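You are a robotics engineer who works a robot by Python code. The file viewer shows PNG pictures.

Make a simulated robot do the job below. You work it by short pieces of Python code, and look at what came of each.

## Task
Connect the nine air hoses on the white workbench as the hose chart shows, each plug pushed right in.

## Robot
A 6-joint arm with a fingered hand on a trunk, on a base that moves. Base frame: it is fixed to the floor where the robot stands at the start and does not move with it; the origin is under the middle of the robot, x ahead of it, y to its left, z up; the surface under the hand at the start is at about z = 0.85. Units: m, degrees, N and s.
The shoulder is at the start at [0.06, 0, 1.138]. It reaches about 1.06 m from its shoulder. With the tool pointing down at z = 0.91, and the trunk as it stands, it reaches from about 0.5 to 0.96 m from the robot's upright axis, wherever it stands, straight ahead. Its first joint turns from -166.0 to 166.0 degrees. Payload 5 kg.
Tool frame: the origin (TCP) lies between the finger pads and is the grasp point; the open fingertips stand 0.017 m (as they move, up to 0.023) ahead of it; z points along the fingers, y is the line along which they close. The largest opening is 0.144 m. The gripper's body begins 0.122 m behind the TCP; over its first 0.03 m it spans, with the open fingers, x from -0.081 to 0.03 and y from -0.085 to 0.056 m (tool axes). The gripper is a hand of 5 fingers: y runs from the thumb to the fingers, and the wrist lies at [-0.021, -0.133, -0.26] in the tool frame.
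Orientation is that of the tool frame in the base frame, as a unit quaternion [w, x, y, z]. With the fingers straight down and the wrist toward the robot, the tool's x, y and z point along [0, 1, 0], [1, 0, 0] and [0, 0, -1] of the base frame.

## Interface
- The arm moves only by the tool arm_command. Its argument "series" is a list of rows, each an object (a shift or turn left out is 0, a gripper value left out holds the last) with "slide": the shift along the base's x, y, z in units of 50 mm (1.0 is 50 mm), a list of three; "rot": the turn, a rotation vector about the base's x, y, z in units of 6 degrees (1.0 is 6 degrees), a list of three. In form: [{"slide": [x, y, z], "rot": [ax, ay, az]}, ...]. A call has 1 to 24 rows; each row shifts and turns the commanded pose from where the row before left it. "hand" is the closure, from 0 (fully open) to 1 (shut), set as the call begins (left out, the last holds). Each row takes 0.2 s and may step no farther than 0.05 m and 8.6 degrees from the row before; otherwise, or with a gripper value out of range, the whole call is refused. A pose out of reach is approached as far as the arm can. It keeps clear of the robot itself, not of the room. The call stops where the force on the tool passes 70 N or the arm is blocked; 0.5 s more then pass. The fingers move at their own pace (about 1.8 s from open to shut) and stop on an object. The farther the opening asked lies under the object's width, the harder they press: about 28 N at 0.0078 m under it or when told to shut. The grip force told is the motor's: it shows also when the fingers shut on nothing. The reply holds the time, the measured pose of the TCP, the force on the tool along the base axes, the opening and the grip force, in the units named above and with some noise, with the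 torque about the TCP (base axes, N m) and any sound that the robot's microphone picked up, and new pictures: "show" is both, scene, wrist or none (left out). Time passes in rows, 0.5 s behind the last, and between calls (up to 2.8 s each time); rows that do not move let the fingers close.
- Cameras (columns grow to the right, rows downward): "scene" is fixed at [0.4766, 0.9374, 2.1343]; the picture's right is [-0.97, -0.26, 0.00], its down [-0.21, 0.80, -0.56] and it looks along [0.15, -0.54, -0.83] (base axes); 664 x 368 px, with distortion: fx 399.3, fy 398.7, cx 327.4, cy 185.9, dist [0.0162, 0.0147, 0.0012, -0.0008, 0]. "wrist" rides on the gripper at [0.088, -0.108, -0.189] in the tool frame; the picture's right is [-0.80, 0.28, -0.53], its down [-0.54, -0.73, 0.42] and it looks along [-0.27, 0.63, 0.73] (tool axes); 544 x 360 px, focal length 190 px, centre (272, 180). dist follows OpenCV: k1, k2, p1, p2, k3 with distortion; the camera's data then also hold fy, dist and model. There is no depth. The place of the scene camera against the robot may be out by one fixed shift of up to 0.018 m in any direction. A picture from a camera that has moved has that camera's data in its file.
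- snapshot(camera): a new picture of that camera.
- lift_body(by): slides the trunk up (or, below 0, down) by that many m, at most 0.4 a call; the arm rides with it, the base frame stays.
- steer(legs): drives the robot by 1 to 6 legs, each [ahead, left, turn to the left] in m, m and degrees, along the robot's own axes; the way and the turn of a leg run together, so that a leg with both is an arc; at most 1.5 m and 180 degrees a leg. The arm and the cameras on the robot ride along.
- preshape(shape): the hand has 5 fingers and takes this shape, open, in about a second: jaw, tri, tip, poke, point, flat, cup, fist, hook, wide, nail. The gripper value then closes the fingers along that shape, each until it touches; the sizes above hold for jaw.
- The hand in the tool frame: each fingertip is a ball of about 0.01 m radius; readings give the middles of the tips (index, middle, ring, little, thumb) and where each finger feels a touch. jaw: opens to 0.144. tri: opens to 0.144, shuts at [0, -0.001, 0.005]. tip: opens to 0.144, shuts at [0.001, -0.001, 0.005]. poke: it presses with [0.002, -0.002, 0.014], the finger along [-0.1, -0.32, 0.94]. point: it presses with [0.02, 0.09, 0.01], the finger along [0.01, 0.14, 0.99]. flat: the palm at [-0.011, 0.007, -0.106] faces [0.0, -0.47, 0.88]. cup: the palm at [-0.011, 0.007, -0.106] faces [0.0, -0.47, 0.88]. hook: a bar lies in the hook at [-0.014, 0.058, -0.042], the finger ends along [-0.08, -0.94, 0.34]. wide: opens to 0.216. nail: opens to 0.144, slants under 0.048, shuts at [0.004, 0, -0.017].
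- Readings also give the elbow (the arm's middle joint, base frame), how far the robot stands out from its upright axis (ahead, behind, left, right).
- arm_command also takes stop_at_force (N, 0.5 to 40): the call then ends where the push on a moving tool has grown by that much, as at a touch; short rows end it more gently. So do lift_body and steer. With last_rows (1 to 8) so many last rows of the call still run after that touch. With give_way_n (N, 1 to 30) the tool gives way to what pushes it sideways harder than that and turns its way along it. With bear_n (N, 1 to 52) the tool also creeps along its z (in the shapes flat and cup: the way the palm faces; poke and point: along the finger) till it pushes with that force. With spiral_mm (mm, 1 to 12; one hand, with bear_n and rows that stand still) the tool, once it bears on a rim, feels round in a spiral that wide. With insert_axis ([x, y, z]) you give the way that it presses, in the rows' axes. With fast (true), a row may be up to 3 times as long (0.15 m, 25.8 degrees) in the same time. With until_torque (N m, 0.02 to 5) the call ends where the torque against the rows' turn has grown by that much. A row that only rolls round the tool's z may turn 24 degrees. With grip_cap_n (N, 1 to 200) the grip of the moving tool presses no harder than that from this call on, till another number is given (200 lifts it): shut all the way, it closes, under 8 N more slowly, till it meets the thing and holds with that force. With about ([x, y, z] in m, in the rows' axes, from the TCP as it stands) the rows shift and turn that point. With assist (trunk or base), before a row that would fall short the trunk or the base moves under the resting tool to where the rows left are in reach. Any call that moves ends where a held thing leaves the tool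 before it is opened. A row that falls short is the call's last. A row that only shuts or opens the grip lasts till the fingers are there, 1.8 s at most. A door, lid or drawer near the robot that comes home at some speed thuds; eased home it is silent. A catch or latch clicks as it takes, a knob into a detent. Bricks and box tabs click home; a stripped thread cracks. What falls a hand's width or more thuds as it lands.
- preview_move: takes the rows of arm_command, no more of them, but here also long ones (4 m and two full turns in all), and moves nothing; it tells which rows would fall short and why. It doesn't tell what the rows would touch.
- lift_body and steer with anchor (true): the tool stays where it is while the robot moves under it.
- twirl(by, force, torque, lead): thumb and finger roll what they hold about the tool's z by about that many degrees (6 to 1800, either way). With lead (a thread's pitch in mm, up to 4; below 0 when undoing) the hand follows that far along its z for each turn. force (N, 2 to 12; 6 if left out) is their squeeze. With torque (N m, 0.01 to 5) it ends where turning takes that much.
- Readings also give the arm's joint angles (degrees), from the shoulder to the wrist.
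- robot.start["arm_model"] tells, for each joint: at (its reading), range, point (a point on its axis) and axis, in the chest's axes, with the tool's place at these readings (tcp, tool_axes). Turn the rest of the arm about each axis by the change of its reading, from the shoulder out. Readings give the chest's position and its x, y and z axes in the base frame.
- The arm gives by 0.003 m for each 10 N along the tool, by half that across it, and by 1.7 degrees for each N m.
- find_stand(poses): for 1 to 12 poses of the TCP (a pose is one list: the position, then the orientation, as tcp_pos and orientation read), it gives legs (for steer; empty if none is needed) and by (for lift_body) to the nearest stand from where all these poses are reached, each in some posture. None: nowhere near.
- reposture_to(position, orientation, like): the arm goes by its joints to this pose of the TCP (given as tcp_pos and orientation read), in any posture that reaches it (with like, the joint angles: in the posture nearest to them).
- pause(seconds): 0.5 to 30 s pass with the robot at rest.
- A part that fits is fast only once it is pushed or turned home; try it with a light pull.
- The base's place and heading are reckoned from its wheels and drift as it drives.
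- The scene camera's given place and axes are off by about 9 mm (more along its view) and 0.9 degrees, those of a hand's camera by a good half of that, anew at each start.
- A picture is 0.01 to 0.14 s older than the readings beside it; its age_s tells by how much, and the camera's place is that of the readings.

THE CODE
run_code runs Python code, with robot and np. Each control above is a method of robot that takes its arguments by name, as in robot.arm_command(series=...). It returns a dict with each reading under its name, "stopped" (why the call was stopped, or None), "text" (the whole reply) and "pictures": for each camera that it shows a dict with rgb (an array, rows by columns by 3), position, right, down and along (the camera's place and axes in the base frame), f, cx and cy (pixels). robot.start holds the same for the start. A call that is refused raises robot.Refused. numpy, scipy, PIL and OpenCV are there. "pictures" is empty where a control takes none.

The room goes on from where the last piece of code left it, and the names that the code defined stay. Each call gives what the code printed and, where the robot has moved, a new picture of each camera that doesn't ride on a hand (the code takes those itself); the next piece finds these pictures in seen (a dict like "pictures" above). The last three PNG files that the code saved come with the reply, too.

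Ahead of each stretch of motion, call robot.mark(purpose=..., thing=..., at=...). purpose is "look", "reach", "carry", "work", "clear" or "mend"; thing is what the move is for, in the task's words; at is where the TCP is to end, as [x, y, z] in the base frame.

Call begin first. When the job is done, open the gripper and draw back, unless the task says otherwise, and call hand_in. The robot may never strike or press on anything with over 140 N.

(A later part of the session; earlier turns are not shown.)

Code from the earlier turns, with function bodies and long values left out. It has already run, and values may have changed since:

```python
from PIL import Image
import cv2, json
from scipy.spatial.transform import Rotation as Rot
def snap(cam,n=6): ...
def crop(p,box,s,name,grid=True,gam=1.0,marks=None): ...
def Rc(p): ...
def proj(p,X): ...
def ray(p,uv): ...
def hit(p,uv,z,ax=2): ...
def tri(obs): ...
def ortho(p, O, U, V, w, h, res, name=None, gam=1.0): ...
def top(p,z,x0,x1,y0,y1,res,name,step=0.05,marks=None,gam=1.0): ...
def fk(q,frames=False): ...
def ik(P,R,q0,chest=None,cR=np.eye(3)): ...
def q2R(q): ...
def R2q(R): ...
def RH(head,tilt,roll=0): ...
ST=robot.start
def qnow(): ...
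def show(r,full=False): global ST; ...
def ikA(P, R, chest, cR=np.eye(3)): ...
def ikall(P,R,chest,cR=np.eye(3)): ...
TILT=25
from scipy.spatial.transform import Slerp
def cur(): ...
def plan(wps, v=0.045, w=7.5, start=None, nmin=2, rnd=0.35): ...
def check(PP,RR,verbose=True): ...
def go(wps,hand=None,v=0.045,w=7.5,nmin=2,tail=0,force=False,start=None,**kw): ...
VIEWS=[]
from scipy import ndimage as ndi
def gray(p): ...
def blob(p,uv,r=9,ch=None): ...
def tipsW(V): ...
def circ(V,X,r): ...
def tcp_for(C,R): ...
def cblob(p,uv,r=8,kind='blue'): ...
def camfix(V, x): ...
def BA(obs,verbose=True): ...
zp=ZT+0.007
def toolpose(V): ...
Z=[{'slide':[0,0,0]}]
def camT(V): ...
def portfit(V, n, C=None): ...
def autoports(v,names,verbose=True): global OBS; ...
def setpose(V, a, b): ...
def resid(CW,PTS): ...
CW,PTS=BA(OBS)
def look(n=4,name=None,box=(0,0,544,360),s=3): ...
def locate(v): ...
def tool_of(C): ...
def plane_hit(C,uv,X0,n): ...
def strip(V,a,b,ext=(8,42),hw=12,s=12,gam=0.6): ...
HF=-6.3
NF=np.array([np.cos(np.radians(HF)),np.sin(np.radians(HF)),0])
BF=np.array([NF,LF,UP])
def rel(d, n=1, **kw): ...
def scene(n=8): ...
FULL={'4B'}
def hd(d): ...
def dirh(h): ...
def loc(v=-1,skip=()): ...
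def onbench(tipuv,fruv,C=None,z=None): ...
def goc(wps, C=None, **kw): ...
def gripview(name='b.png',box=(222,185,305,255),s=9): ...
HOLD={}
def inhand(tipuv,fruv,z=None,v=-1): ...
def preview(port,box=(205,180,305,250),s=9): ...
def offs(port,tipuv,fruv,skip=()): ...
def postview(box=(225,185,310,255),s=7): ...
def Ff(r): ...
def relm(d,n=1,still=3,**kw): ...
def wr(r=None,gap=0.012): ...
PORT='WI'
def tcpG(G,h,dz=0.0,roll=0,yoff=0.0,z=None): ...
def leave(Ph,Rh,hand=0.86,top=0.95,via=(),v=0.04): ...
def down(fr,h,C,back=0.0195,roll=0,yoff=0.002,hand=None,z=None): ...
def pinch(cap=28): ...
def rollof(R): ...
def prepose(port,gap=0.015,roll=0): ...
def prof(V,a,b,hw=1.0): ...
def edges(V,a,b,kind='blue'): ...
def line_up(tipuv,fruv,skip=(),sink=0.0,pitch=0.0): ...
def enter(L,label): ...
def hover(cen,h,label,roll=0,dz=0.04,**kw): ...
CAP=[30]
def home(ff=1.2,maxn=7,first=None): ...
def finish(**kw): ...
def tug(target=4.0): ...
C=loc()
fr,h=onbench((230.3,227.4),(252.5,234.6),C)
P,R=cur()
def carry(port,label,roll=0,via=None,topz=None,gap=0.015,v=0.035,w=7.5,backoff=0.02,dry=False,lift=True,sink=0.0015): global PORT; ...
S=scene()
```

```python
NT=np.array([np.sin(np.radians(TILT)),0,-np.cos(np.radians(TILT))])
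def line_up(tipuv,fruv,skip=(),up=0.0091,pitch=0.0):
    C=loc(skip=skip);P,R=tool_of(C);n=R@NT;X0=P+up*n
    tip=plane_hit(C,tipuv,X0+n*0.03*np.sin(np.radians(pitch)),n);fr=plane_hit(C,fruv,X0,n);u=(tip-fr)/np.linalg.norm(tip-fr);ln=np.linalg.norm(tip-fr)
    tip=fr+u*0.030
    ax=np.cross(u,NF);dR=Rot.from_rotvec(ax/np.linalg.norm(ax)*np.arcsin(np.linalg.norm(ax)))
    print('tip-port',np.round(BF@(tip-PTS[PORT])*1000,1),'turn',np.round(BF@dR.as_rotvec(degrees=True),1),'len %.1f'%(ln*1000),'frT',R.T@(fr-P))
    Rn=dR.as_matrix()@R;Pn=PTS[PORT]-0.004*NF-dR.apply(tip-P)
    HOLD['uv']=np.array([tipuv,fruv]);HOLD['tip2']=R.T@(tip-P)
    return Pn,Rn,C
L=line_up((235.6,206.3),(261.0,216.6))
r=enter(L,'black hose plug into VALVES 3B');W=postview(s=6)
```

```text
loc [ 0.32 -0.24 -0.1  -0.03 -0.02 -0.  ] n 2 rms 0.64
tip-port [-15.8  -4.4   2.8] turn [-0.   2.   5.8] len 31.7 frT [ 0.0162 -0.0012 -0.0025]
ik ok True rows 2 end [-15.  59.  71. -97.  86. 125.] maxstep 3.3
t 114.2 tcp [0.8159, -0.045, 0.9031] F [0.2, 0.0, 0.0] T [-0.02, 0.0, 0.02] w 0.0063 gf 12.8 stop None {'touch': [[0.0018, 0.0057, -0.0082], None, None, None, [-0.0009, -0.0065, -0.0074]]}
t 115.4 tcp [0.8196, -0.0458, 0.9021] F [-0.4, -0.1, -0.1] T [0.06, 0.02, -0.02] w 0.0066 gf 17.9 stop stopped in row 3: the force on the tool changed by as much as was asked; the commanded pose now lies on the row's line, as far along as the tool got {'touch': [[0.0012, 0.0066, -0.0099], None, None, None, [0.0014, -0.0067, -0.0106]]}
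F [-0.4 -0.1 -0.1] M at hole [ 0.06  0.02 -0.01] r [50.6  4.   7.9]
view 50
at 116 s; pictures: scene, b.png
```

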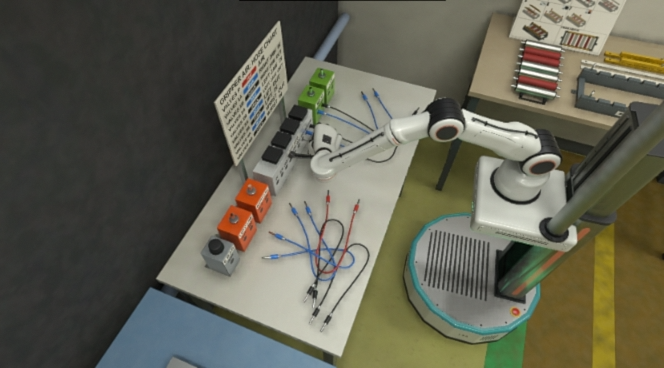

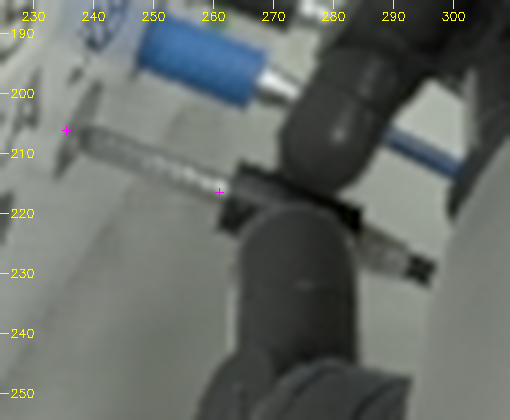

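```python
def strips(L,name='a.png'):
    ims=[strip(VIEWS[v],a,b,ext=(10,40)) for v,a,b in L];w=min(i.shape[1] for i in ims)
    Image.fromarray(np.vstack([i[:,:w] for i in ims])).save(name)
W=look(12)
strips([(47,(236.8,208.7),(262.4,216.6)),(49,(235.6,206.3),(261.0,216.6)),(51,(236.8,206.3),(262.6,216.8))])
C=loc();print(proj(C,PTS['3B']),ST['fingertips'])
```

```text
view 51
loc [ 0.43  0.38 -0.23  0.   -0.02  0.02] n 2 rms 0.97
[[237.8859 206.1186]] [[0.0043, 0.0131, -0.0158], [-0.0115, -0.0032, -0.0843], [-0.0356, -0.0049, -0.0935], [-0.0531, -0.0071, -0.1011], [0.0035, -0.0153, -0.0178]]
at 116 s; pictures: a.png
```

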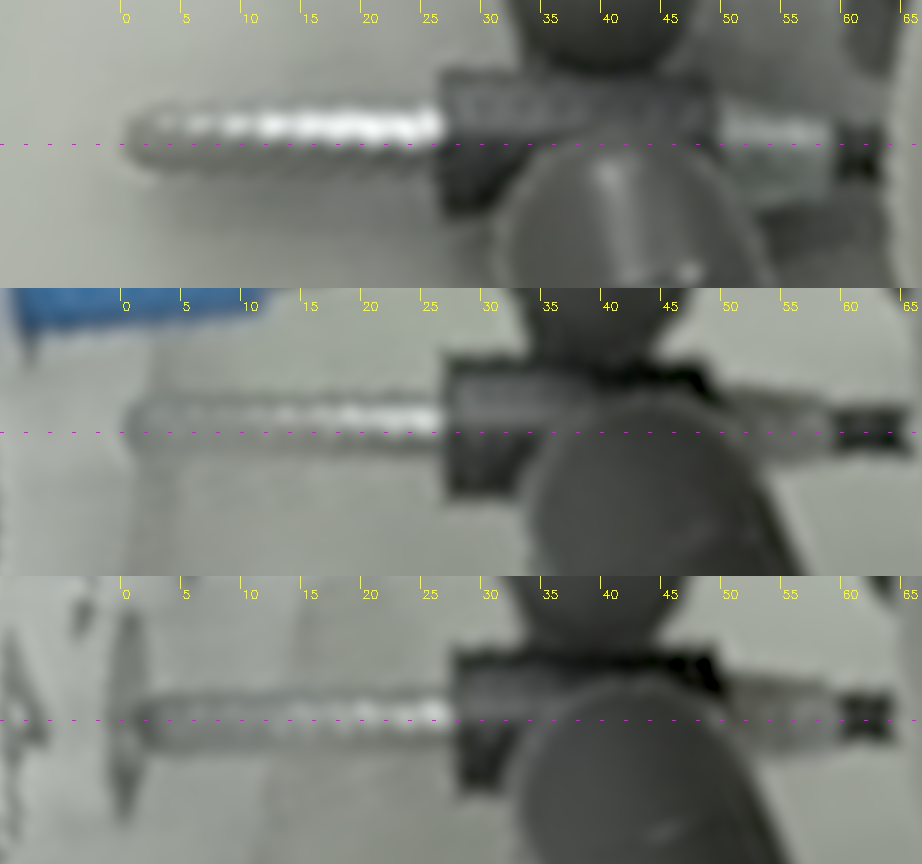

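```python
def line_up(tipuv,fruv,skip=(),up=0.0091,pitch=0.0,gap=0.004):
    C=loc(skip=skip);P,R=tool_of(C);a=np.radians(TILT-pitch)
    n=R@np.array([np.sin(a),0,-np.cos(a)]);X0=P+up*(R@NT)-0.002*(R@np.array([-NT[2],0,NT[0]]))
    tip=plane_hit(C,tipuv,X0,n);fr=plane_hit(C,fruv,X0,n);u=(tip-fr)/np.linalg.norm(tip-fr);ln=np.linalg.norm(tip-fr)
    tip=fr+u*0.030
    ax=np.cross(u,NF);dR=Rot.from_rotvec(ax/np.linalg.norm(ax)*np.arcsin(np.linalg.norm(ax)))
    print('pitch',pitch,'tip-port',np.round(BF@(tip-PTS[PORT])*1000,1),'turn',np.round(BF@dR.as_rotvec(degrees=True),1),'len %.1f'%(ln*1000),'frT',R.T@(fr-P))
    Rn=dR.as_matrix()@R;Pn=PTS[PORT]-gap*NF-dR.apply(tip-P)
    HOLD['uv']=np.array([tipuv,fruv]);HOLD['tip2']=R.T@(tip-P)
    return Pn,Rn,C
for p in (0,10,7): L=line_up((238.0,206.9),(262.6,216.9),pitch=p)
```

```text
loc [ 0.43  0.38 -0.23  0.   -0.02  0.02] n 2 rms 0.97
pitch 0 tip-port [-1.4  1.3  0.1] turn [0.  0.  0.1] len 30.7 frT [ 0.0145 -0.0009 -0.0033]
loc [ 0.43  0.38 -0.23  0.   -0.02  0.02] n 2 rms 0.97
pitch 10 tip-port [-2.2  8.   5.4] turn [ 0.   7.1 -8.7] len 29.6 frT [ 0.0154 -0.0022 -0.0055]
loc [ 0.43  0.38 -0.23  0.   -0.02  0.02] n 2 rms 0.97
pitch 7 tip-port [-1.8  6.   3.8] turn [-0.  5. -6.] len 29.8 frT [ 0.0151 -0.0018 -0.0048]
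at 116 s; pictures: none, as the robot has not moved
```

```python
L=line_up((238.0,206.9),(262.6,216.9),pitch=6)
robot.mark(purpose='mend',thing='black hose plug into VALVES 3B',at=[float(x) for x in L[0]+0.034*NF])
goc([(L[0],L[1])],L[2])
r=rel([13,0,0],4,stop_at_force=4);wr();W=postview(s=7)
```

```text
loc [ 0.43  0.38 -0.23  0.   -0.02  0.02] n 2 rms 0.97
pitch 6 tip-port [-1.7  5.3  3.3] turn [-0.   4.3 -5.2] len 29.9 frT [ 0.0151 -0.0017 -0.0046]
ik ok True rows 2 end [-15.  63.  60. -93.  95. 113.] maxstep 5.6
t 116.7 tcp [0.816, -0.0475, 0.9017] F [-0.2, 0.1, -0.1] T [-0.01, -0.04, 0.07] w 0.0066 gf 12.5 stop None {'touch': [[0.0021, 0.0064, -0.0099], None, None, None, [0.0014, -0.0078, -0.0085]]}
t 118.3 tcp [0.8291, -0.0489, 0.9021] F [-0.8, -0.7, 0.8] T [0.01, -0.03, -0.03] w 0.0061 gf 13.4 stop None {'touch': [[0.0017, 0.0063, -0.0106], None, None, None, [-0.0007, -0.007, -0.0086]]}
F [-0.7 -0.8  0.8] M at hole [ 0.    0.01 -0.  ] r [40.8  6.1  7.9]
view 52
at 118 s; pictures: scene, b.png
```

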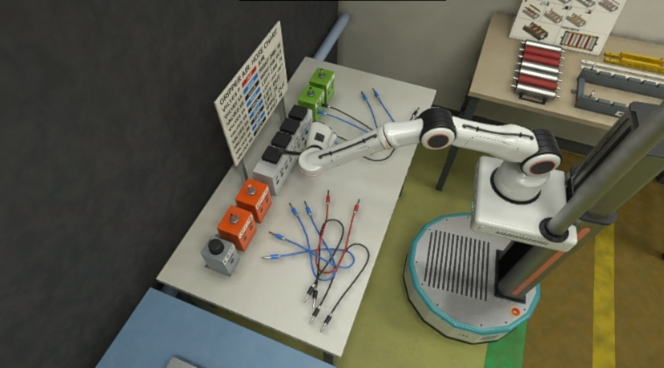

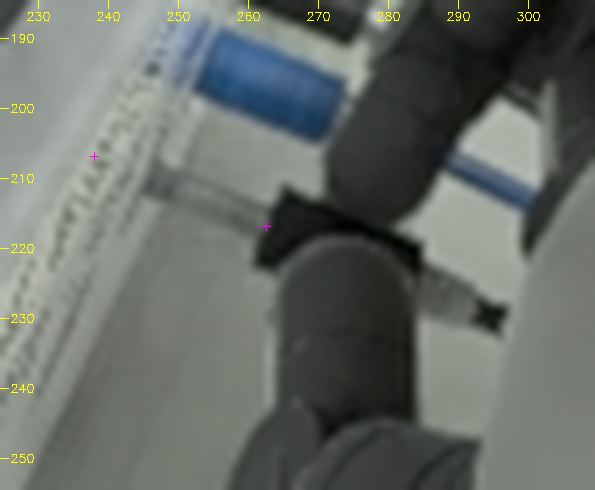

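```python
def regrip(roll,front=0.0175,gapnow=None):
    # front: distance of the body's front ahead of the TCP after the regrip
    P,R=cur();Rn=RH(HF,TILT,roll)
    ax=PTS[PORT]-gapnow*NF
    Pn=ax-front*NF-Rn@(0.0095*NT+np.array([0,-0.003,0]))
    print('regrip shift',BF@(Pn-P)*1000)
    rows,PP,RR=plan([(Pn,Rn)],nmin=2);check(PP,RR)
    show(robot.arm_command(series=Z+rows,hand=0.9))
    CAP[0]+=1;r=show(robot.arm_command(series=Z*3,hand=1.0,grip_cap_n=CAP[0]));wr();return r
r=rel([8,0,0],3);F,M=wr()
P,R=cur();gap=(PTS[PORT]-(P+R@np.array([0.0151,-0.0017,-0.0046])))@NF;print('gap',gap)
W=postview(s=6)
```

```text
t 119.4 tcp [0.8354, -0.0478, 0.9028] F [-4.0, 1.5, 0.0] T [0.02, -0.02, 0.02] w 0.0055 gf 28.0 stop None {'touch': [[0.0013, 0.006, -0.0083], None, None, None, [0.0003, -0.0071, -0.0078]]}
F [-4.1  1.1  0. ] M at hole [ 0.03  0.01 -0.03] r [34.7  4.3  7.2]
gap 0.013918199808576965
view 53
at 119 s; pictures: scene, b.png
```

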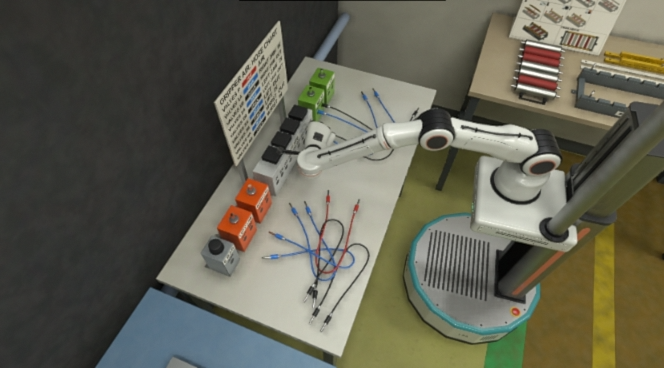

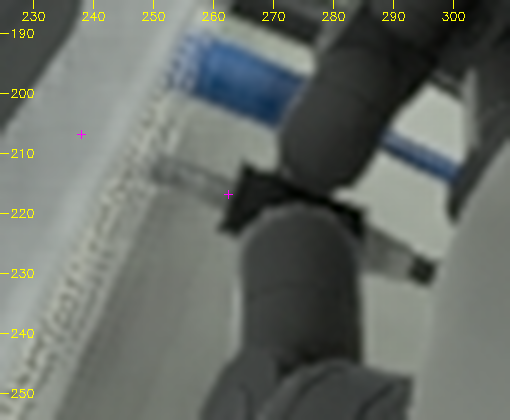

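```python
regrip(-24,front=0.0195,gapnow=0.014);W=postview(s=5);Image.open('b.png').save('a.png')
finish()
```

```text
regrip shift [-6.8193 -2.3244 -0.3027]
ik ok True rows 2 end [-15.  62.  64. -96.  90. 122.] maxstep 6.5
t 121.1 tcp [0.8296, -0.0496, 0.902] F [0.4, 0.1, -0.2] T [-0.01, 0.02, -0.01] w 0.0155 gf 0.1 stop None {}
t 122.8 tcp [0.8295, -0.0496, 0.9015] F [0.7, 1.8, -0.7] T [-0.01, 0.06, 0.01] w 0.007 gf 12.9 stop None {'mean force': [-0.31, 0.68, 0.05], 'touch': [[0.0015, 0.0061, -0.0087], None, None, None, [0.0012, -0.0076, -0.0109]]}
F [-0.4  0.6  0. ] M at hole [-0.01  0.06 -0.02] r [40.3  6.7  8.5]
view 54
F [-0.4  0.6  0. ] M at hole [-0.01  0.06 -0.02] r [40.3  6.7  8.5]
t 123.9 tcp [0.8322, -0.0496, 0.9024] F [-6.9, 2.4, -0.2] T [0.0, -0.03, -0.05] w 0.0064 gf 28.3 stop None {'touch': [[0.0043, 0.0061, -0.0101], None, None, None, [0.0009, -0.0079, -0.0089]]}
   step 5.0 0.2 0.9 adv 2.7
F [-7.1  1.6 -0.2] M at hole [ 0.02  0.02 -0.16] r [37.7  6.4  7.6]
t 124.9 tcp [0.8378, -0.0511, 0.9017] F [-14.0, 2.4, -0.4] T [-0.05, -0.19, -0.07] w 0.0062 gf 28.4 stop None {'touch': [[0.0058, 0.0061, -0.0083], None, None, None, [-0.0004, -0.0086, -0.0105]]}
   step 8.3 2.0 0.2 adv 5.7
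F [-14.2   0.8  -0.4] M at hole [-0.02 -0.09 -0.2 ] r [31.9  7.3  8.3]
t 125.7 tcp [0.8454, -0.0502, 0.9016] F [-9.3, -1.9, 0.5] T [0.04, -0.06, -0.02] w 0.0064 gf 27.9 stop None {'touch': [[0.0055, 0.0061, -0.0093], None, None, None, [0.0004, -0.0081, -0.0106]]}
   step 4.3 2.0 -1.2 adv 7.5
F [-9.  -2.9  0.5] M at hole [0.02 0.03 0.  ] r [24.5  5.6  8.4]
t 126.5 tcp [0.848, -0.0497, 0.9025] F [-15.5, -3.3, -0.4] T [0.02, -0.13, 0.01] w 0.0056 gf 27.8 stop None {'touch': [[0.0047, 0.0067, -0.0089], None, None, None, [0.0027, -0.0074, -0.0091]], 'heard': 'snap'}
   step 7.2 -0.0 0.4 adv 2.5
F [-15.   -5.   -0.4] M at hole [-0.   -0.02  0.05] r [21.9  4.8  7.5]
t 127.4 tcp [0.8474, -0.0521, 0.9024] F [5.7, 1.5, 0.3] T [-0.01, 0.07, 0.0] w 0.0052 gf 28.1 stop None {'touch': [[0.0048, 0.0056, -0.0085], None, None, None, [0.0041, -0.0078, -0.0079]]}
pull [5.5 2.1 0.3]
view 55
at 127 s; pictures: scene, a.png, b.png
```

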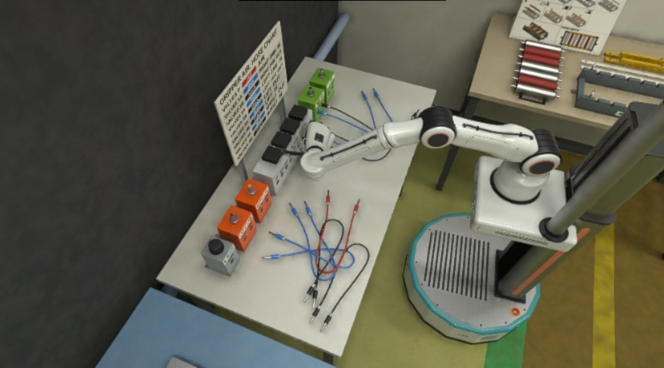

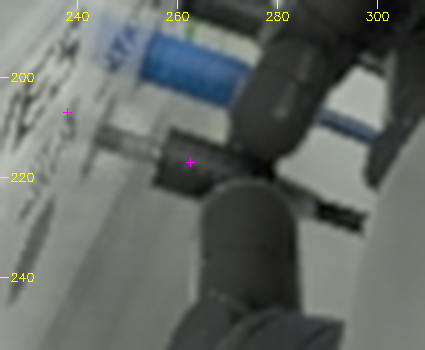

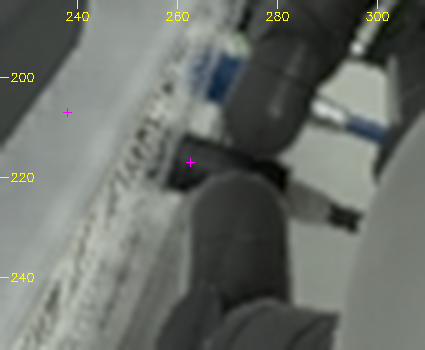

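```python
print(FULL)
via=[(np.array([0.75,-0.08,0.96]),RH(-22,TILT,-18)),(np.array([0.52,-0.30,0.95]),RH(-88,TILT,-4))]
W=hover([0.451,-0.362],-106,'black hose for LIFT IN, second plug',roll=0,hand=0.895,via=via,v=0.045)
S=scene();top(S,zp,0.36,0.92,-0.56,0.06,0.0008,'a.png')
```

```text
{'WI', '3B', 'WO', '4B', '4A'}
ik ok True rows 16 end [ 26.  46.  85. -58. 103. 157.] maxstep 6.9
t 133.1 tcp [0.4455, -0.3582, 0.8883] F [-1.0, 0.2, -0.4] T [0.02, 0.0, 0.01] w 0.0152 gf 0.0 stop None {}
view 56
at 133 s; pictures: scene, b.png, a.png
```

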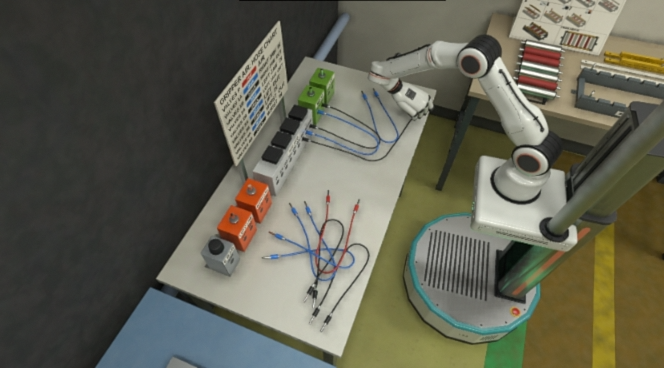

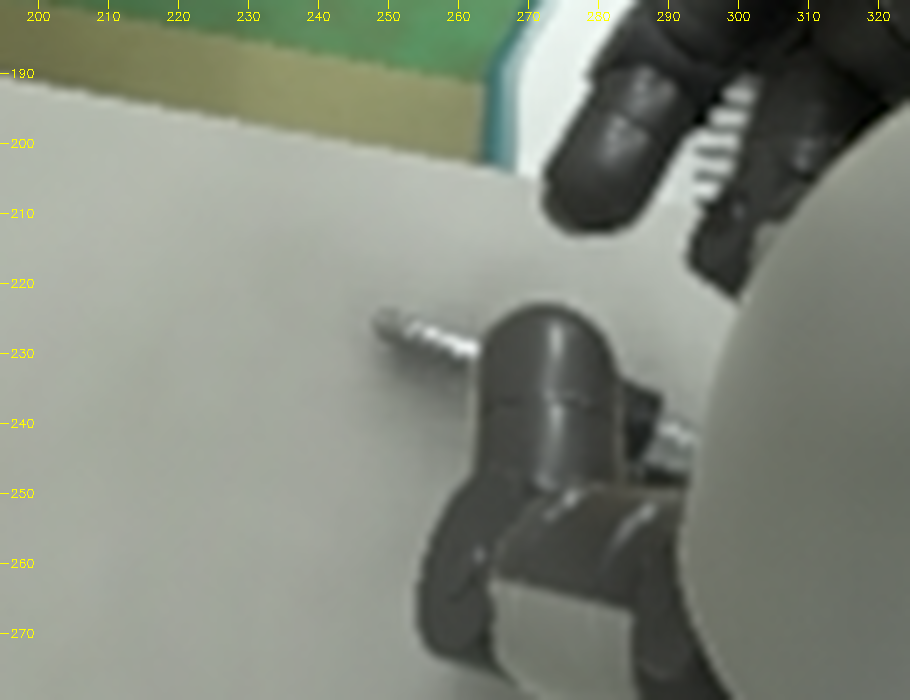

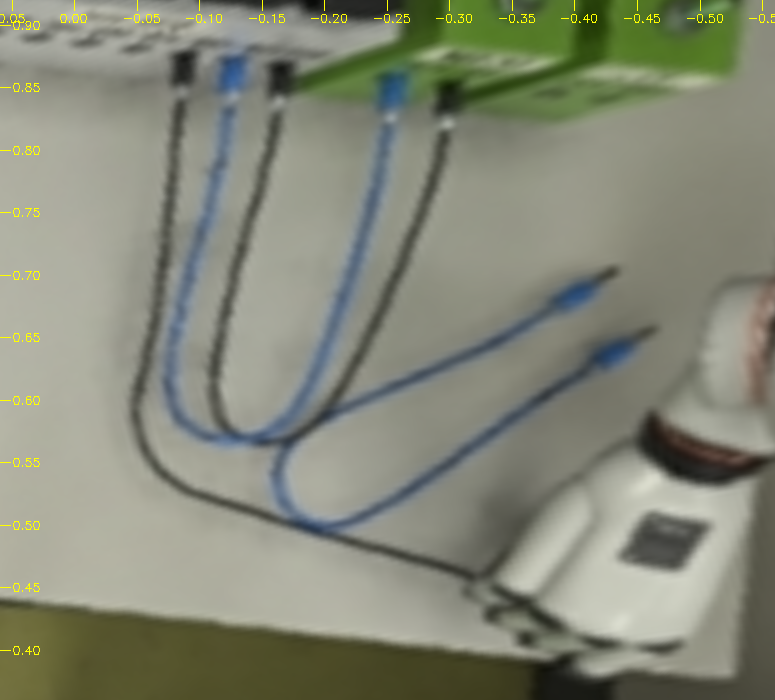

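```python
C=loc();t_=hit(C,(247.6,225.0),zp);b_=hit(C,(287.8,240.4),zp);h=hd(t_-b_);print(t_,b_,np.linalg.norm(t_-b_),h)
fr=t_-0.030*dirh(h)
def down(fr,h,C,back=0.0205,roll=0,yoff=0.0,hand=None,z=None,deep=12.0):
    G=fr-back*dirh(h);P,R=tcpG(G,h,0.013,roll,yoff,z);P0,R0=tool_of(C)
    wps=[(P,R)]
    if np.linalg.norm((P-P0)[:2])>0.008 or Rot.from_matrix(R@R0.T).magnitude()>0.12: wps=[(P+[0,0,0.012],R),(P,R)]
    r=goc(wps,C,v=0.025,hand=hand)
    if r['stopped']: return r
    e=BF@(P-np.array(r['tcp_pos']))*1000;print('err',e)
    e=np.where(np.abs(e)>0.8,0.6*e,0)
    return rel([e[0],e[1],-deep+e[2]],3,stop_at_force=3)
def pinch():
    CAP[0]+=1;r=show(robot.arm_command(series=Z*3,hand=1.0,grip_cap_n=CAP[0]));print(r['fingertips'][0],r['fingertips'][4]);return r
down(fr,h,C,hand=0.825);pinch();W=gripview()
```

```text
[ 0.4361 -0.3856  0.859 ] [ 0.4529 -0.3327  0.859 ] 0.05553327211590033 -107.62814582292833
ik ok True rows 3 end [ 25.  48.  86. -56. 101. 161.] maxstep 1.8
t 134.1 tcp [0.4481, -0.3401, 0.861] F [0.0, -0.1, -0.1] T [-0.02, -0.01, -0.02] w 0.022 gf 0.1 stop None {}
err [ 0.2194 -0.824  -0.256 ]
t 135.2 tcp [0.4492, -0.3417, 0.8469] F [-0.5, -0.4, 0.1] T [0.01, -0.01, 0.0] w 0.022 gf 0.1 stop None {}
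t 137.1 tcp [0.4489, -0.3429, 0.8467] F [0.5, 0.5, 0.4] T [-0.01, 0.03, 0.01] w 0.0074 gf 13.1 stop None {'mean force': [-0.05, -0.06, 0.15], 'touch': [[0.0028, 0.0059, -0.011], None, None, None, [0.003, -0.0075, -0.0104]]}
[0.005, 0.0138, -0.0161] [0.0028, -0.0163, -0.0178]
view 57
at 137 s; pictures: scene, b.png
```

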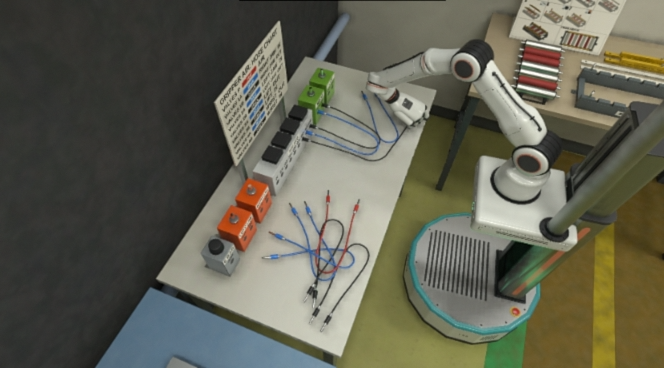

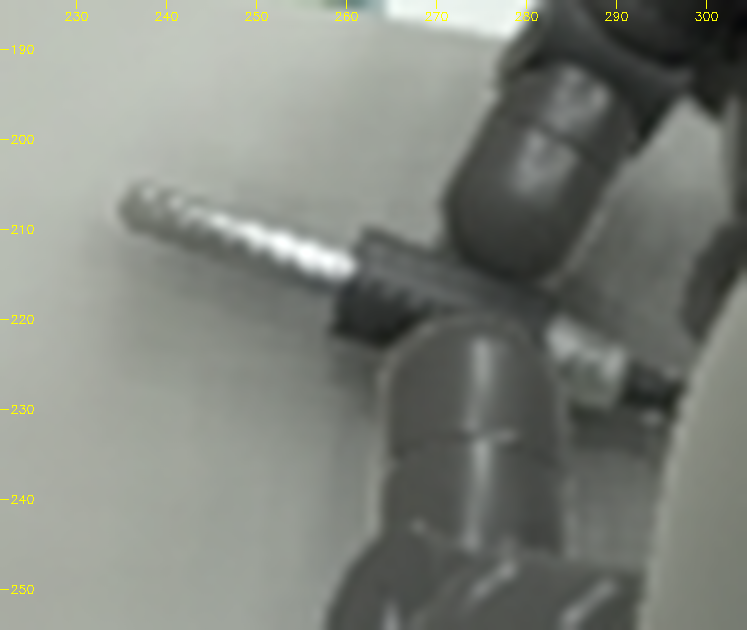

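```python
CAP[0]+=1
r=show(robot.arm_command(series=Z+[{'slide':[0,0,0.02]}]*2,hand=1.0,grip_cap_n=CAP[0]));W=gripview()
```

```text
t 138.1 tcp [0.4491, -0.3428, 0.8493] F [0.1, -0.2, -0.3] T [0.02, -0.02, 0.05] w 0.0074 gf 12.2 stop None {'touch': [[0.0038, 0.0059, -0.0105], None, None, None, [0.0018, -0.0076, -0.0112]]}
view 58
at 138 s; pictures: scene, b.png
```

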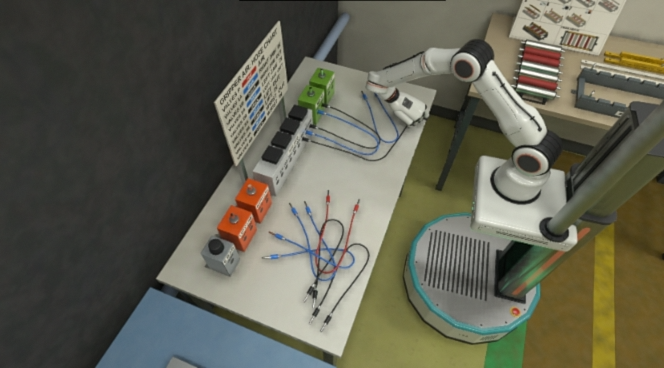

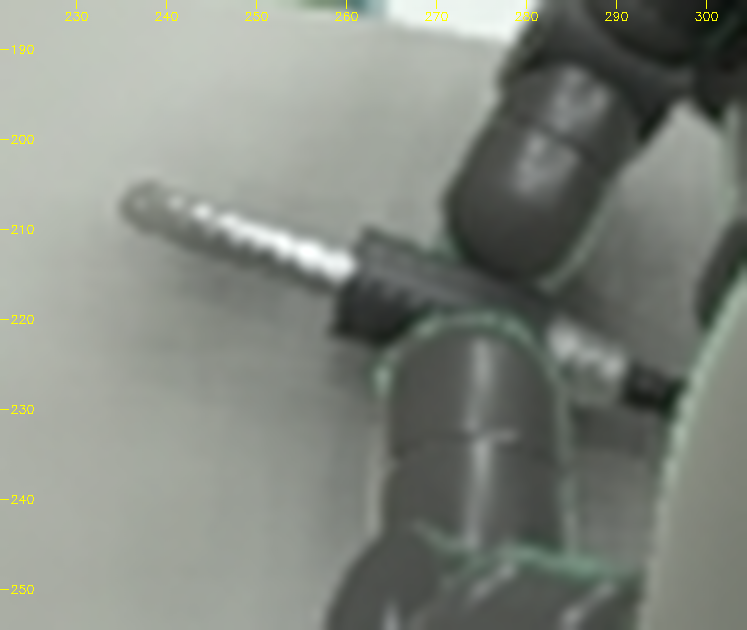

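```python
inhand((234.6,206.7),(260.2,215.4),v=57)
HOLD['C']=camfix(VIEWS[58],CW)
W=carry('LI','black hose plug to LIFT IN',roll=0,via=[([0.48,-0.34,0.95],0.15),([0.58,-0.35,0.99],0.5),([0.70,-0.36,0.965],0.9)],v=0.04,sink=0.002)
S=scene();top(S,zp,0.36,0.92,-0.56,0.1,0.0008,'a.png')
```

```text
tipT [ 0.0462 -0.002   0.0084] frT [ 0.0184 -0.0017 -0.0046] len 30.7 head -106.9
ik ok True rows 17 end [ 20.  47.  81. -72.  41. 122.] maxstep 7.0
t 141.9 tcp [0.7677, -0.3632, 0.9024] F [-0.5, 0.7, -0.2] T [-0.04, 0.01, 0.0] w 0.0056 gf 17.0 stop None {'touch': [[0.002, 0.0063, -0.0101], None, None, None, [0.0004, -0.0071, -0.0104]]}
[0.0042, 0.0128, -0.0168] [0.0037, -0.0151, -0.0174]
view 59
at 143 s; pictures: scene, b.png, a.png
```

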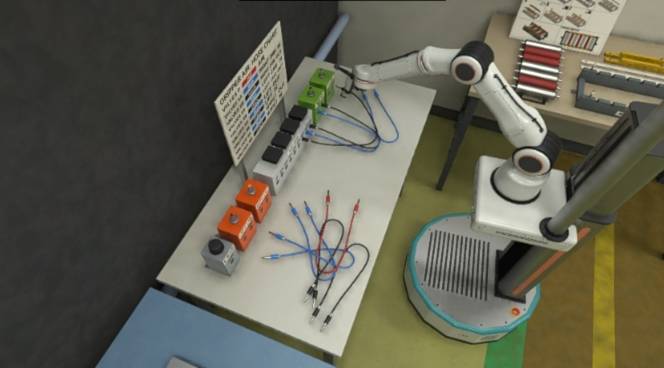

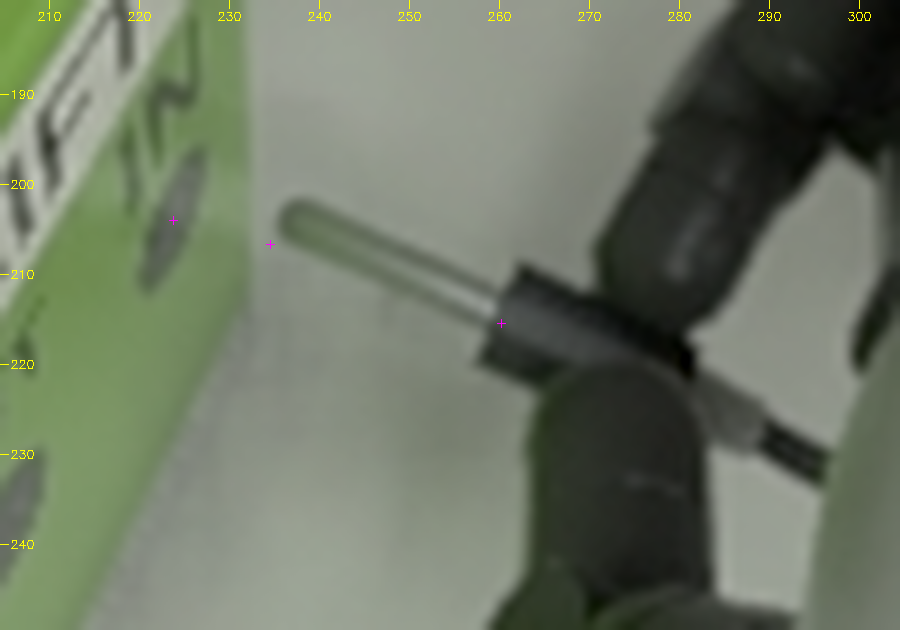

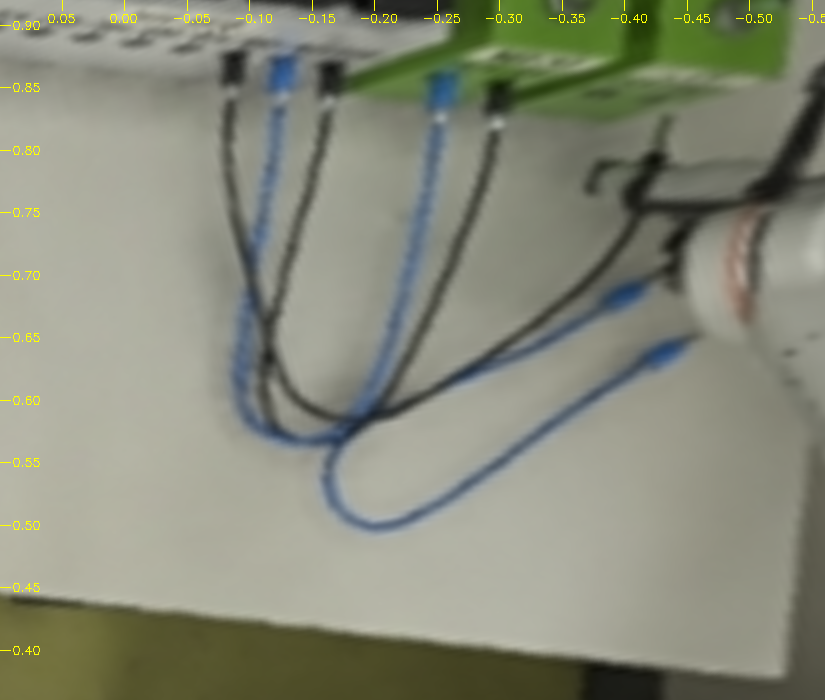

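```python
def meas(V,a,b,kind):
    A=np.array(a,float);B=np.array(b,float);u=(B-A)/np.linalg.norm(B-A);w=np.array([-u[1],u[0]]);L=np.linalg.norm(B-A)
    def pk(t,d,lo,hi):
        m=(t>lo)&(t<hi);return t[np.argmax(np.where(m,d,-1e9))]
    t,p=prof(V,A,B,0.8);d=np.gradient(ndi.gaussian_filter1d(p.mean(1),3));e0=pk(t,-d,-2,2.5);c0=-d[np.argmin(abs(t-e0))]*10
    col=lambda p:{'blue':p[:,2]-p[:,0],'red':p[:,0]-p[:,1],'black':-p.mean(1)}[kind]
    fr=[]
    for off in(-4.3,4.3):
        t,p=prof(V,A+off*w,B+off*w,0.5);fr.append(pk(t,np.gradient(ndi.gaussian_filter1d(col(p),3)),L-2.5,L+2.5))
    t,p=prof(V,A,B,1.0);e3=pk(t,np.gradient(ndi.gaussian_filter1d(col(p),3)),L+29,L+36)
    f=np.mean(fr);return e0,f,e3,c0
CAL=[(8,(236.5,210.6),(261.5,219.2),'black','bench'),(20,(234.4,207.6),(259.6,216.1),'black','bench'),(31,(235.6,206.1),(260.6,214.4),'blue','bench'),(32,(232.2,211.3),(257.8,218.6),'blue','bench'),(37,(232.5,208.6),(257.8,217.0),'blue','bench'),(47,(236.8,208.7),(262.4,216.6),'black','bench'),(57,(234.6,206.7),(260.2,215.4),'black','bench'),
(9,(236.5,210.3),(261.5,218.8),'black','0'),(10,(235.5,210.9),(261.2,219.4),'black','0'),(21,(233.4,208.0),(259.3,217),'black','0'),(33,(233.8,209.3),(259,218.2),'blue','0'),(38,(232.7,207.0),(257.9,216.3),'blue','1'),(49,(235.6,206.3),(261.0,216.6),'black','6'),(59,(235.4,203.0),(259.8,214.6),'black','?')]
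for v,a,b,k,lab in CAL:
    e0,f,e3,c0=meas(VIEWS[v],a,b,k);print(v,lab,'stem %.2f rear %.2f ratio %.3f contrast %.0f slope %.1f'%(f-e0,e3-f,(f-e0)/(e3-f),c0,np.degrees(np.arctan2(b[1]-a[1],b[0]-a[0]))))
PORT='LI'
for p in (0,4,8):
    C=loc();P,R=tool_of(C);line_up((235.4,203.0),(259.8,214.6),pitch=p)
    tipw=P+R@HOLD['tip2'];print('scene px',proj(S,tipw))
S=scene(16);crop(S,(328,80,352,100),36,'a.png',gam=0.8)
```

```text
8 bench stem 25.95 rear 33.15 ratio 0.783 contrast 27 slope 19.0
20 bench stem 26.05 rear 33.35 ratio 0.781 contrast 34 slope 18.6
31 bench stem 25.65 rear 32.65 ratio 0.786 contrast 39 slope 18.4
32 bench stem 26.25 rear 32.85 ratio 0.799 contrast 27 slope 15.9
37 bench stem 26.20 rear 33.00 ratio 0.794 contrast 40 slope 18.4
47 bench stem 26.10 rear 32.90 ratio 0.793 contrast 34 slope 17.1
57 bench stem 26.35 rear 32.35 ratio 0.815 contrast 43 slope 18.8
9 0 stem 26.25 rear 32.75 ratio 0.802 contrast 34 slope 18.8
10 0 stem 26.85 rear 32.25 ratio 0.833 contrast 22 slope 18.3
21 0 stem 26.65 rear 32.95 ratio 0.809 contrast 24 slope 19.2
33 0 stem 25.85 rear 32.65 ratio 0.792 contrast 31 slope 19.5
38 1 stem 26.80 rear 32.50 ratio 0.825 contrast 34 slope 20.3
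49 6 stem 26.65 rear 32.65 ratio 0.816 contrast 40 slope 22.1
59 ? stem 26.45 rear 32.55 ratio 0.813 contrast 40 slope 25.4
loc [ 0.15 -0.07 -0.18 -0.01 -0.01  0.  ] n 2 rms 0.42
loc [ 0.15 -0.07 -0.18 -0.01 -0.01  0.  ] n 2 rms 0.42
pitch 0 tip-port [-13.9  -5.1   1.8] turn [-0.  -0.2  7.3] len 31.7 frT [ 0.0181  0.0006 -0.0016]
scene px [[335.2548  85.9731]]
loc [ 0.15 -0.07 -0.18 -0.01 -0.01  0.  ] n 2 rms 0.42
loc [ 0.15 -0.07 -0.18 -0.01 -0.01  0.  ] n 2 rms 0.42
pitch 4 tip-port [-14.   -3.4   5.1] turn [-0.   3.8  5.2] len 31.0 frT [ 0.0185 -0.     -0.0028]
scene px [[335.1289  85.6405]]
loc [ 0.15 -0.07 -0.18 -0.01 -0.01  0.  ] n 2 rms 0.42
loc [ 0.15 -0.07 -0.18 -0.01 -0.01  0.  ] n 2 rms 0.42
pitch 8 tip-port [-14.2  -1.6   8.4] turn [0.  7.8 3.2] len 30.4 frT [ 0.0189 -0.0007 -0.0039]
scene px [[335.0398  85.3207]]
at 143 s; pictures: a.png
```

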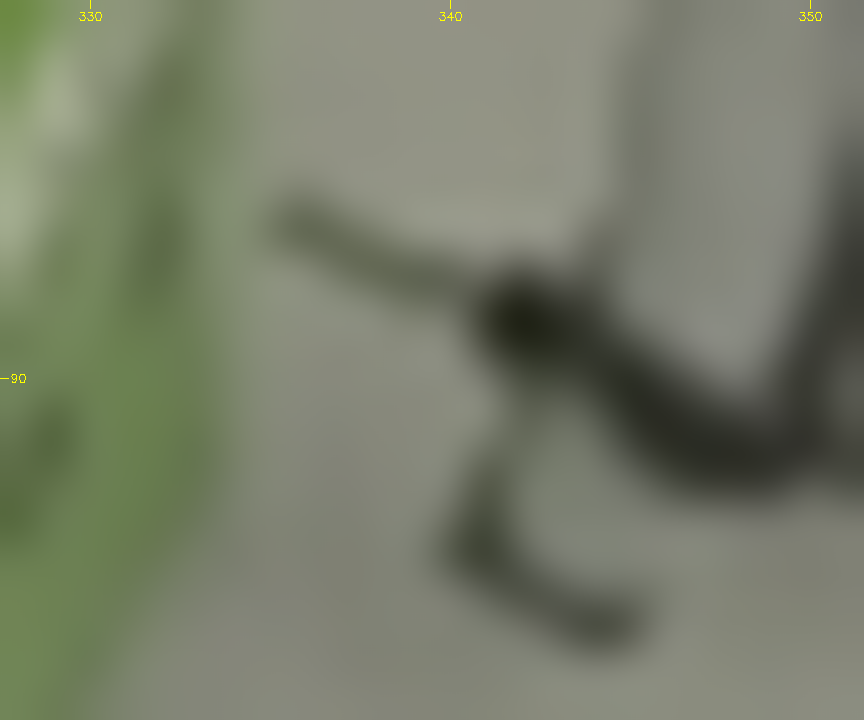

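```python
def plug3d(C,tipuv,fruv,pitch,up=0.0091):
    P,R=tool_of(C);a=np.radians(TILT-pitch)
    n=R@np.array([np.sin(a),0,-np.cos(a)]);X0=P+up*(R@NT)-0.002*(R@np.array([-NT[2],0,NT[0]]))
    return plane_hit(C,tipuv,X0,n),plane_hit(C,fruv,X0,n)
def scene_pitch(S,C,tipuv,fruv,ps=(0,4,8,12)):
    g=S['rgb'].mean(2)
    for p in ps:
        tip,fr=plug3d(C,tipuv,fruv,p);a,b=proj(S,[tip,fr]);u=(b-a)/np.linalg.norm(b-a);w=np.array([-u[1],u[0]]);L=np.linalg.norm(b-a)
        out=[]
        for t in np.linspace(0.8,L+1.2,7):
            k=np.linspace(-2.6,2.6,53);X=a+t*u+k[:,None]*w;v=ndi.map_coordinates(g,[X[:,1],X[:,0]],order=3)
            d=np.clip(np.linspace(v[:4].mean(),v[-4:].mean(),53)-v,0,None);d=np.clip(d-0.4*d.max(),0,None);out.append((d*k).sum()/max(d.sum(),1e-6))
        print(p,np.round(out,2))
C=loc();scene_pitch(S,C,(235.4,203.0),(259.8,214.6));print(proj(S,PTS['LI']),blob(S,proj(S,PTS['LI'])[0],2))
```

```text
loc [ 0.15 -0.07 -0.18 -0.01 -0.01  0.  ] n 2 rms 0.42
0 [-0.41 -0.28 -0.11 -0.13 -0.25 -0.1  -0.04]
4 [-0.15 -0.07  0.08  0.04 -0.13 -0.03  0.03]
8 [ 0.09  0.13  0.26  0.2  -0.    0.04  0.1 ]
12 [0.34 0.34 0.45 0.37 0.13 0.11 0.16]
[[331.8904  86.2245]] (array([331.873 ,  86.2249]), np.float64(7.0))
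at 143 s; pictures: none, as the robot has not moved
```

```python
L=line_up((235.4,203.0),(259.8,214.6),pitch=5.5)
r=enter(L,'black hose plug into LIFT IN');W=postview(s=6)
```

```text
loc [ 0.15 -0.07 -0.18 -0.01 -0.01  0.  ] n 2 rms 0.42
pitch 5.5 tip-port [-14.   -2.7   6.3] turn [-0.   5.3  4.5] len 30.7 frT [ 0.0187 -0.0003 -0.0032]
ik ok True rows 2 end [ 21.  49.  75. -63.  44. 105.] maxstep 7.8
t 143.7 tcp [0.7752, -0.366, 0.9001] F [1.0, -0.7, 0.0] T [-0.02, -0.01, 0.0] w 0.0062 gf 12.7 stop None {'touch': [[0.0029, 0.0061, -0.0108], None, None, None, [-0.0003, -0.0068, -0.0096]]}
t 145.4 tcp [0.7886, -0.369, 0.8979] F [-1.8, -1.0, -0.2] T [0.03, -0.04, -0.1] w 0.0062 gf 27.9 stop None {'touch': [[0.0036, 0.0064, -0.0089], None, None, None, [-0.0002, -0.0076, -0.009]]}
F [-1.7 -1.2 -0.2] M at hole [ 0.02 -0.03 -0.05] r [45.9  3.  11.7]
view 60
at 145 s; pictures: scene, b.png
```

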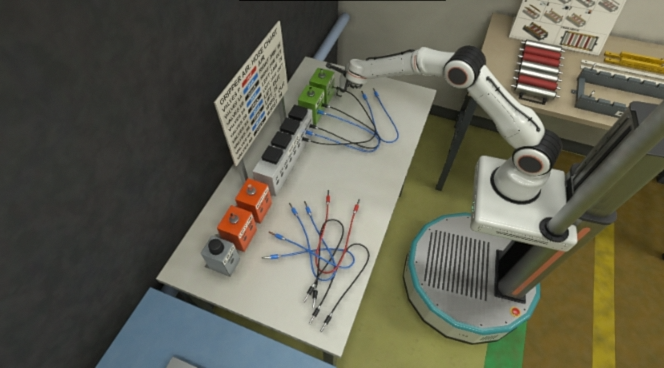

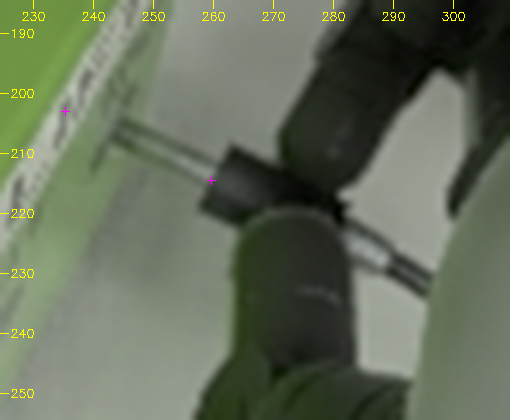

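```python
finish();print(ST['fingertips'][0],ST['fingertips'][4])
```

```text
F [-1.7 -1.2 -0.2] M at hole [ 0.02 -0.03 -0.05] r [45.9  3.  11.7]
t 146.4 tcp [0.7969, -0.3686, 0.8984] F [-8.5, -1.6, 0.6] T [0.0, -0.08, -0.16] w 0.006 gf 27.8 stop None {'touch': [[0.0054, 0.0066, -0.0093], None, None, None, [0.0002, -0.0071, -0.0093]]}
   step 9.0 1.9 -0.3 adv 8.2
F [-8.3 -2.5  0.6] M at hole [-0.02  0.04 -0.08] r [37.7  1.7 11.2]
t 147.4 tcp [0.8011, -0.3692, 0.8983] F [-12.9, -2.8, 3.4] T [0.03, -0.12, -0.16] w 0.006 gf 28.4 stop None {'touch': [[0.0053, 0.0078, -0.0098], None, None, None, [0.0001, -0.0072, -0.0097]]}
   step 7.6 1.1 0.5 adv 4.2
F [-12.5  -4.2   3.4] M at hole [-0.01  0.14 -0.04] r [33.5  1.8 11.3]
t 148.3 tcp [0.8098, -0.3706, 0.8988] F [-9.8, -3.8, 0.6] T [0.01, -0.09, -0.16] w 0.0059 gf 28.0 stop None {'touch': [[0.005, 0.0072, -0.0099], None, None, None, [-0.0007, -0.007, -0.0102]], 'heard': 'snap'}
   step 5.3 0.6 1.9 adv 8.8
F [-9.3 -4.9  0.6] M at hole [-0.03  0.03 -0.06] r [24.7  2.3 10.8]
t 148.8 tcp [0.8098, -0.3708, 0.8989] F [-12.3, -2.0, 0.8] T [0.02, -0.1, -0.13] w 0.0059 gf 28.0 stop None {'touch': [[0.0052, 0.0075, -0.0099], None, None, None, [-0.0004, -0.0068, -0.0096]]}
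F [-12.   -3.3   0.8] M at hole [-0.01  0.05 -0.08] r [24.7  2.5 10.7]
t 149.5 tcp [0.8088, -0.3697, 0.9008] F [8.1, -4.9, -1.1] T [0.04, 0.06, -0.1] w 0.0053 gf 27.9 stop None {'touch': [[0.0067, 0.006, -0.0087], None, None, None, [0.0011, -0.0063, -0.009]]}
pull [ 8.6 -4.  -1.1]
view 61
[0.0046, 0.0131, -0.0159] [0.0047, -0.0155, -0.0176]
at 150 s; pictures: scene, b.png
```

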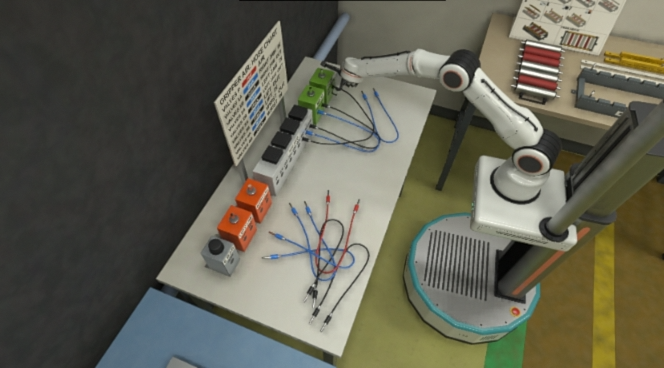

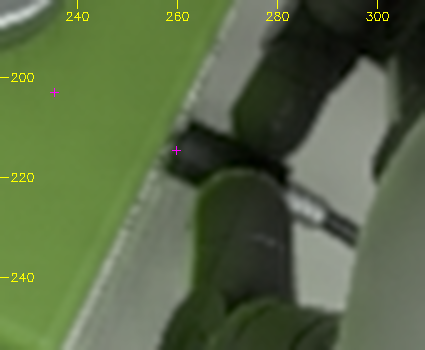

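```python
S=scene();c=cblob(S,(364.5,96.5),6,'blue');cen=hit(S,c,zp);print(cen)
W=hover([0.686,-0.397],-58,'blue hose for 3A and LIFT OUT, first plug',roll=0,hand=0.86,via=[(np.array([0.74,-0.39,0.94]),RH(-30,TILT,0))],dz=0.045)
def seat(V,ports,name='a.png',s=0.00012):
    C=locate(VIEWS.index(V)) if False else camfix(V,CW)
    ims=[]
    for n in ports:
        X=PTS[n];d=X-C['position'];d/=np.linalg.norm(d);w=np.cross(d,NF);w/=np.linalg.norm(w)
        im=ortho(C,X+0.012*NF+0.014*w,-NF,-w,0.056,0.028,s,gam=0.7)
        for q in (0,0.026): x=int((0.012+q)/s);cv2.line(im,(x,0),(x,20),(255,0,255),1)
        cv2.putText(im,n,(3,14),0,0.5,(255,255,0),1);ims.append(im)
    while len(ims)%2: ims.append(np.zeros_like(ims[0]))
    Image.fromarray(np.vstack([np.hstack(ims[i:i+2]) for i in range(0,len(ims),2)])).save(name)
seat(W,['LI'])
```

```text
[ 0.6831 -0.4005  0.859 ]
ik ok True rows 10 end [ 18.  59.  61. -71.  90. 129.] maxstep 7.6
t 153.8 tcp [0.6793, -0.394, 0.8919] F [-0.2, -0.3, 0.3] T [0.01, 0.0, 0.01] w 0.0202 gf 0.1 stop None {}
view 62
at 154 s; pictures: scene, b.png, a.png
```

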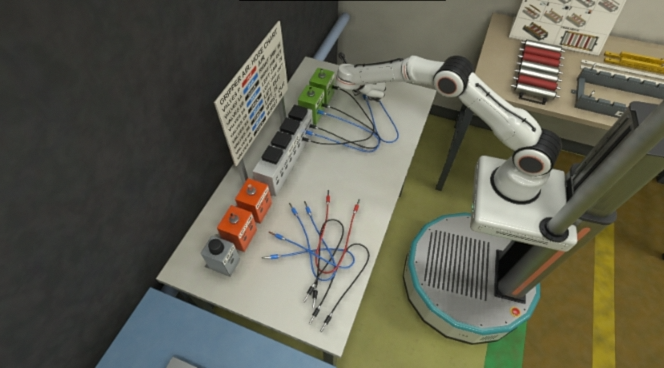

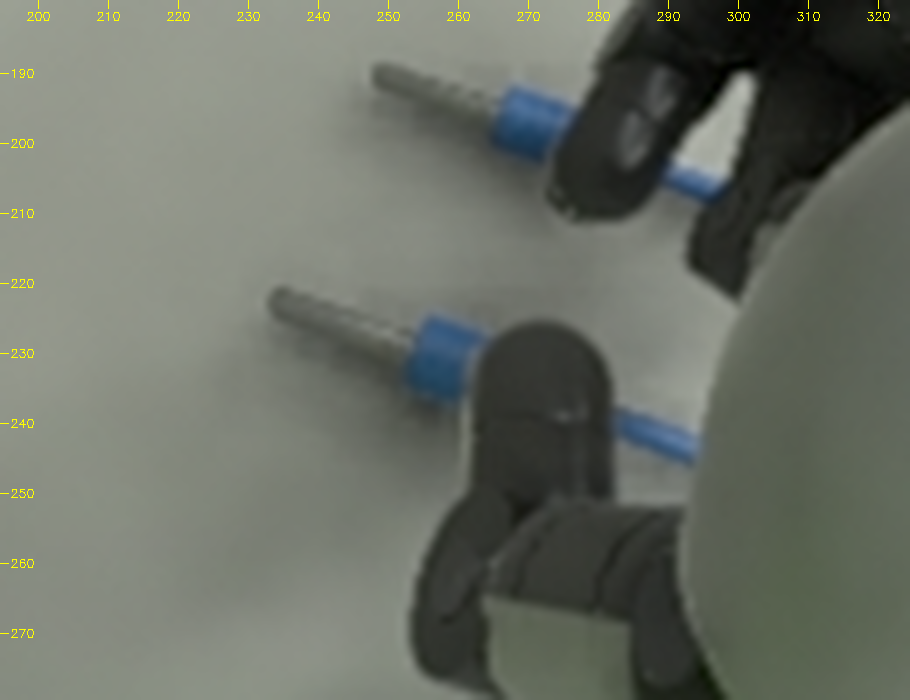

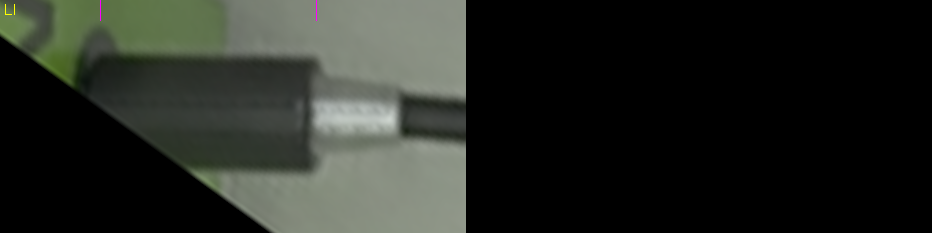

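```python
C=loc();fr,h=onbench((232.6,222.0),(254.1,230.0),C)
down(fr,h,C,hand=0.825,deep=10);pinch();W=gripview()
```

```text
tip [ 0.7061 -0.4357  0.859 ] front [ 0.6903 -0.4097  0.859 ] len 30.4 heading -58.8
ik ok True rows 3 end [ 18.  62.  60. -71.  89. 132.] maxstep 1.9
t 154.8 tcp [0.6826, -0.3961, 0.8615] F [0.3, 0.5, -0.2] T [-0.01, -0.06, 0.02] w 0.0226 gf 0.0 stop None {}
err [-2.3502 -1.019  -0.756 ]
t 155.7 tcp [0.6798, -0.3986, 0.8518] F [-0.6, -0.3, 0.0] T [0.03, 0.02, -0.01] w 0.0227 gf 0.1 stop None {}
t 157.6 tcp [0.6799, -0.3984, 0.8523] F [-0.5, -0.7, -0.3] T [-0.01, -0.02, 0.0] w 0.0026 gf 28.2 stop None {'mean force': [-0.17, 0.22, -0.15], 'touch': [[-0.0009, 0.0041, -0.0064], None, None, None, [-0.0011, -0.0098, -0.0056]]}
[0.0047, 0.0112, -0.0153] [0.003, -0.0174, -0.0165]
view 63
at 158 s; pictures: scene, b.png
```

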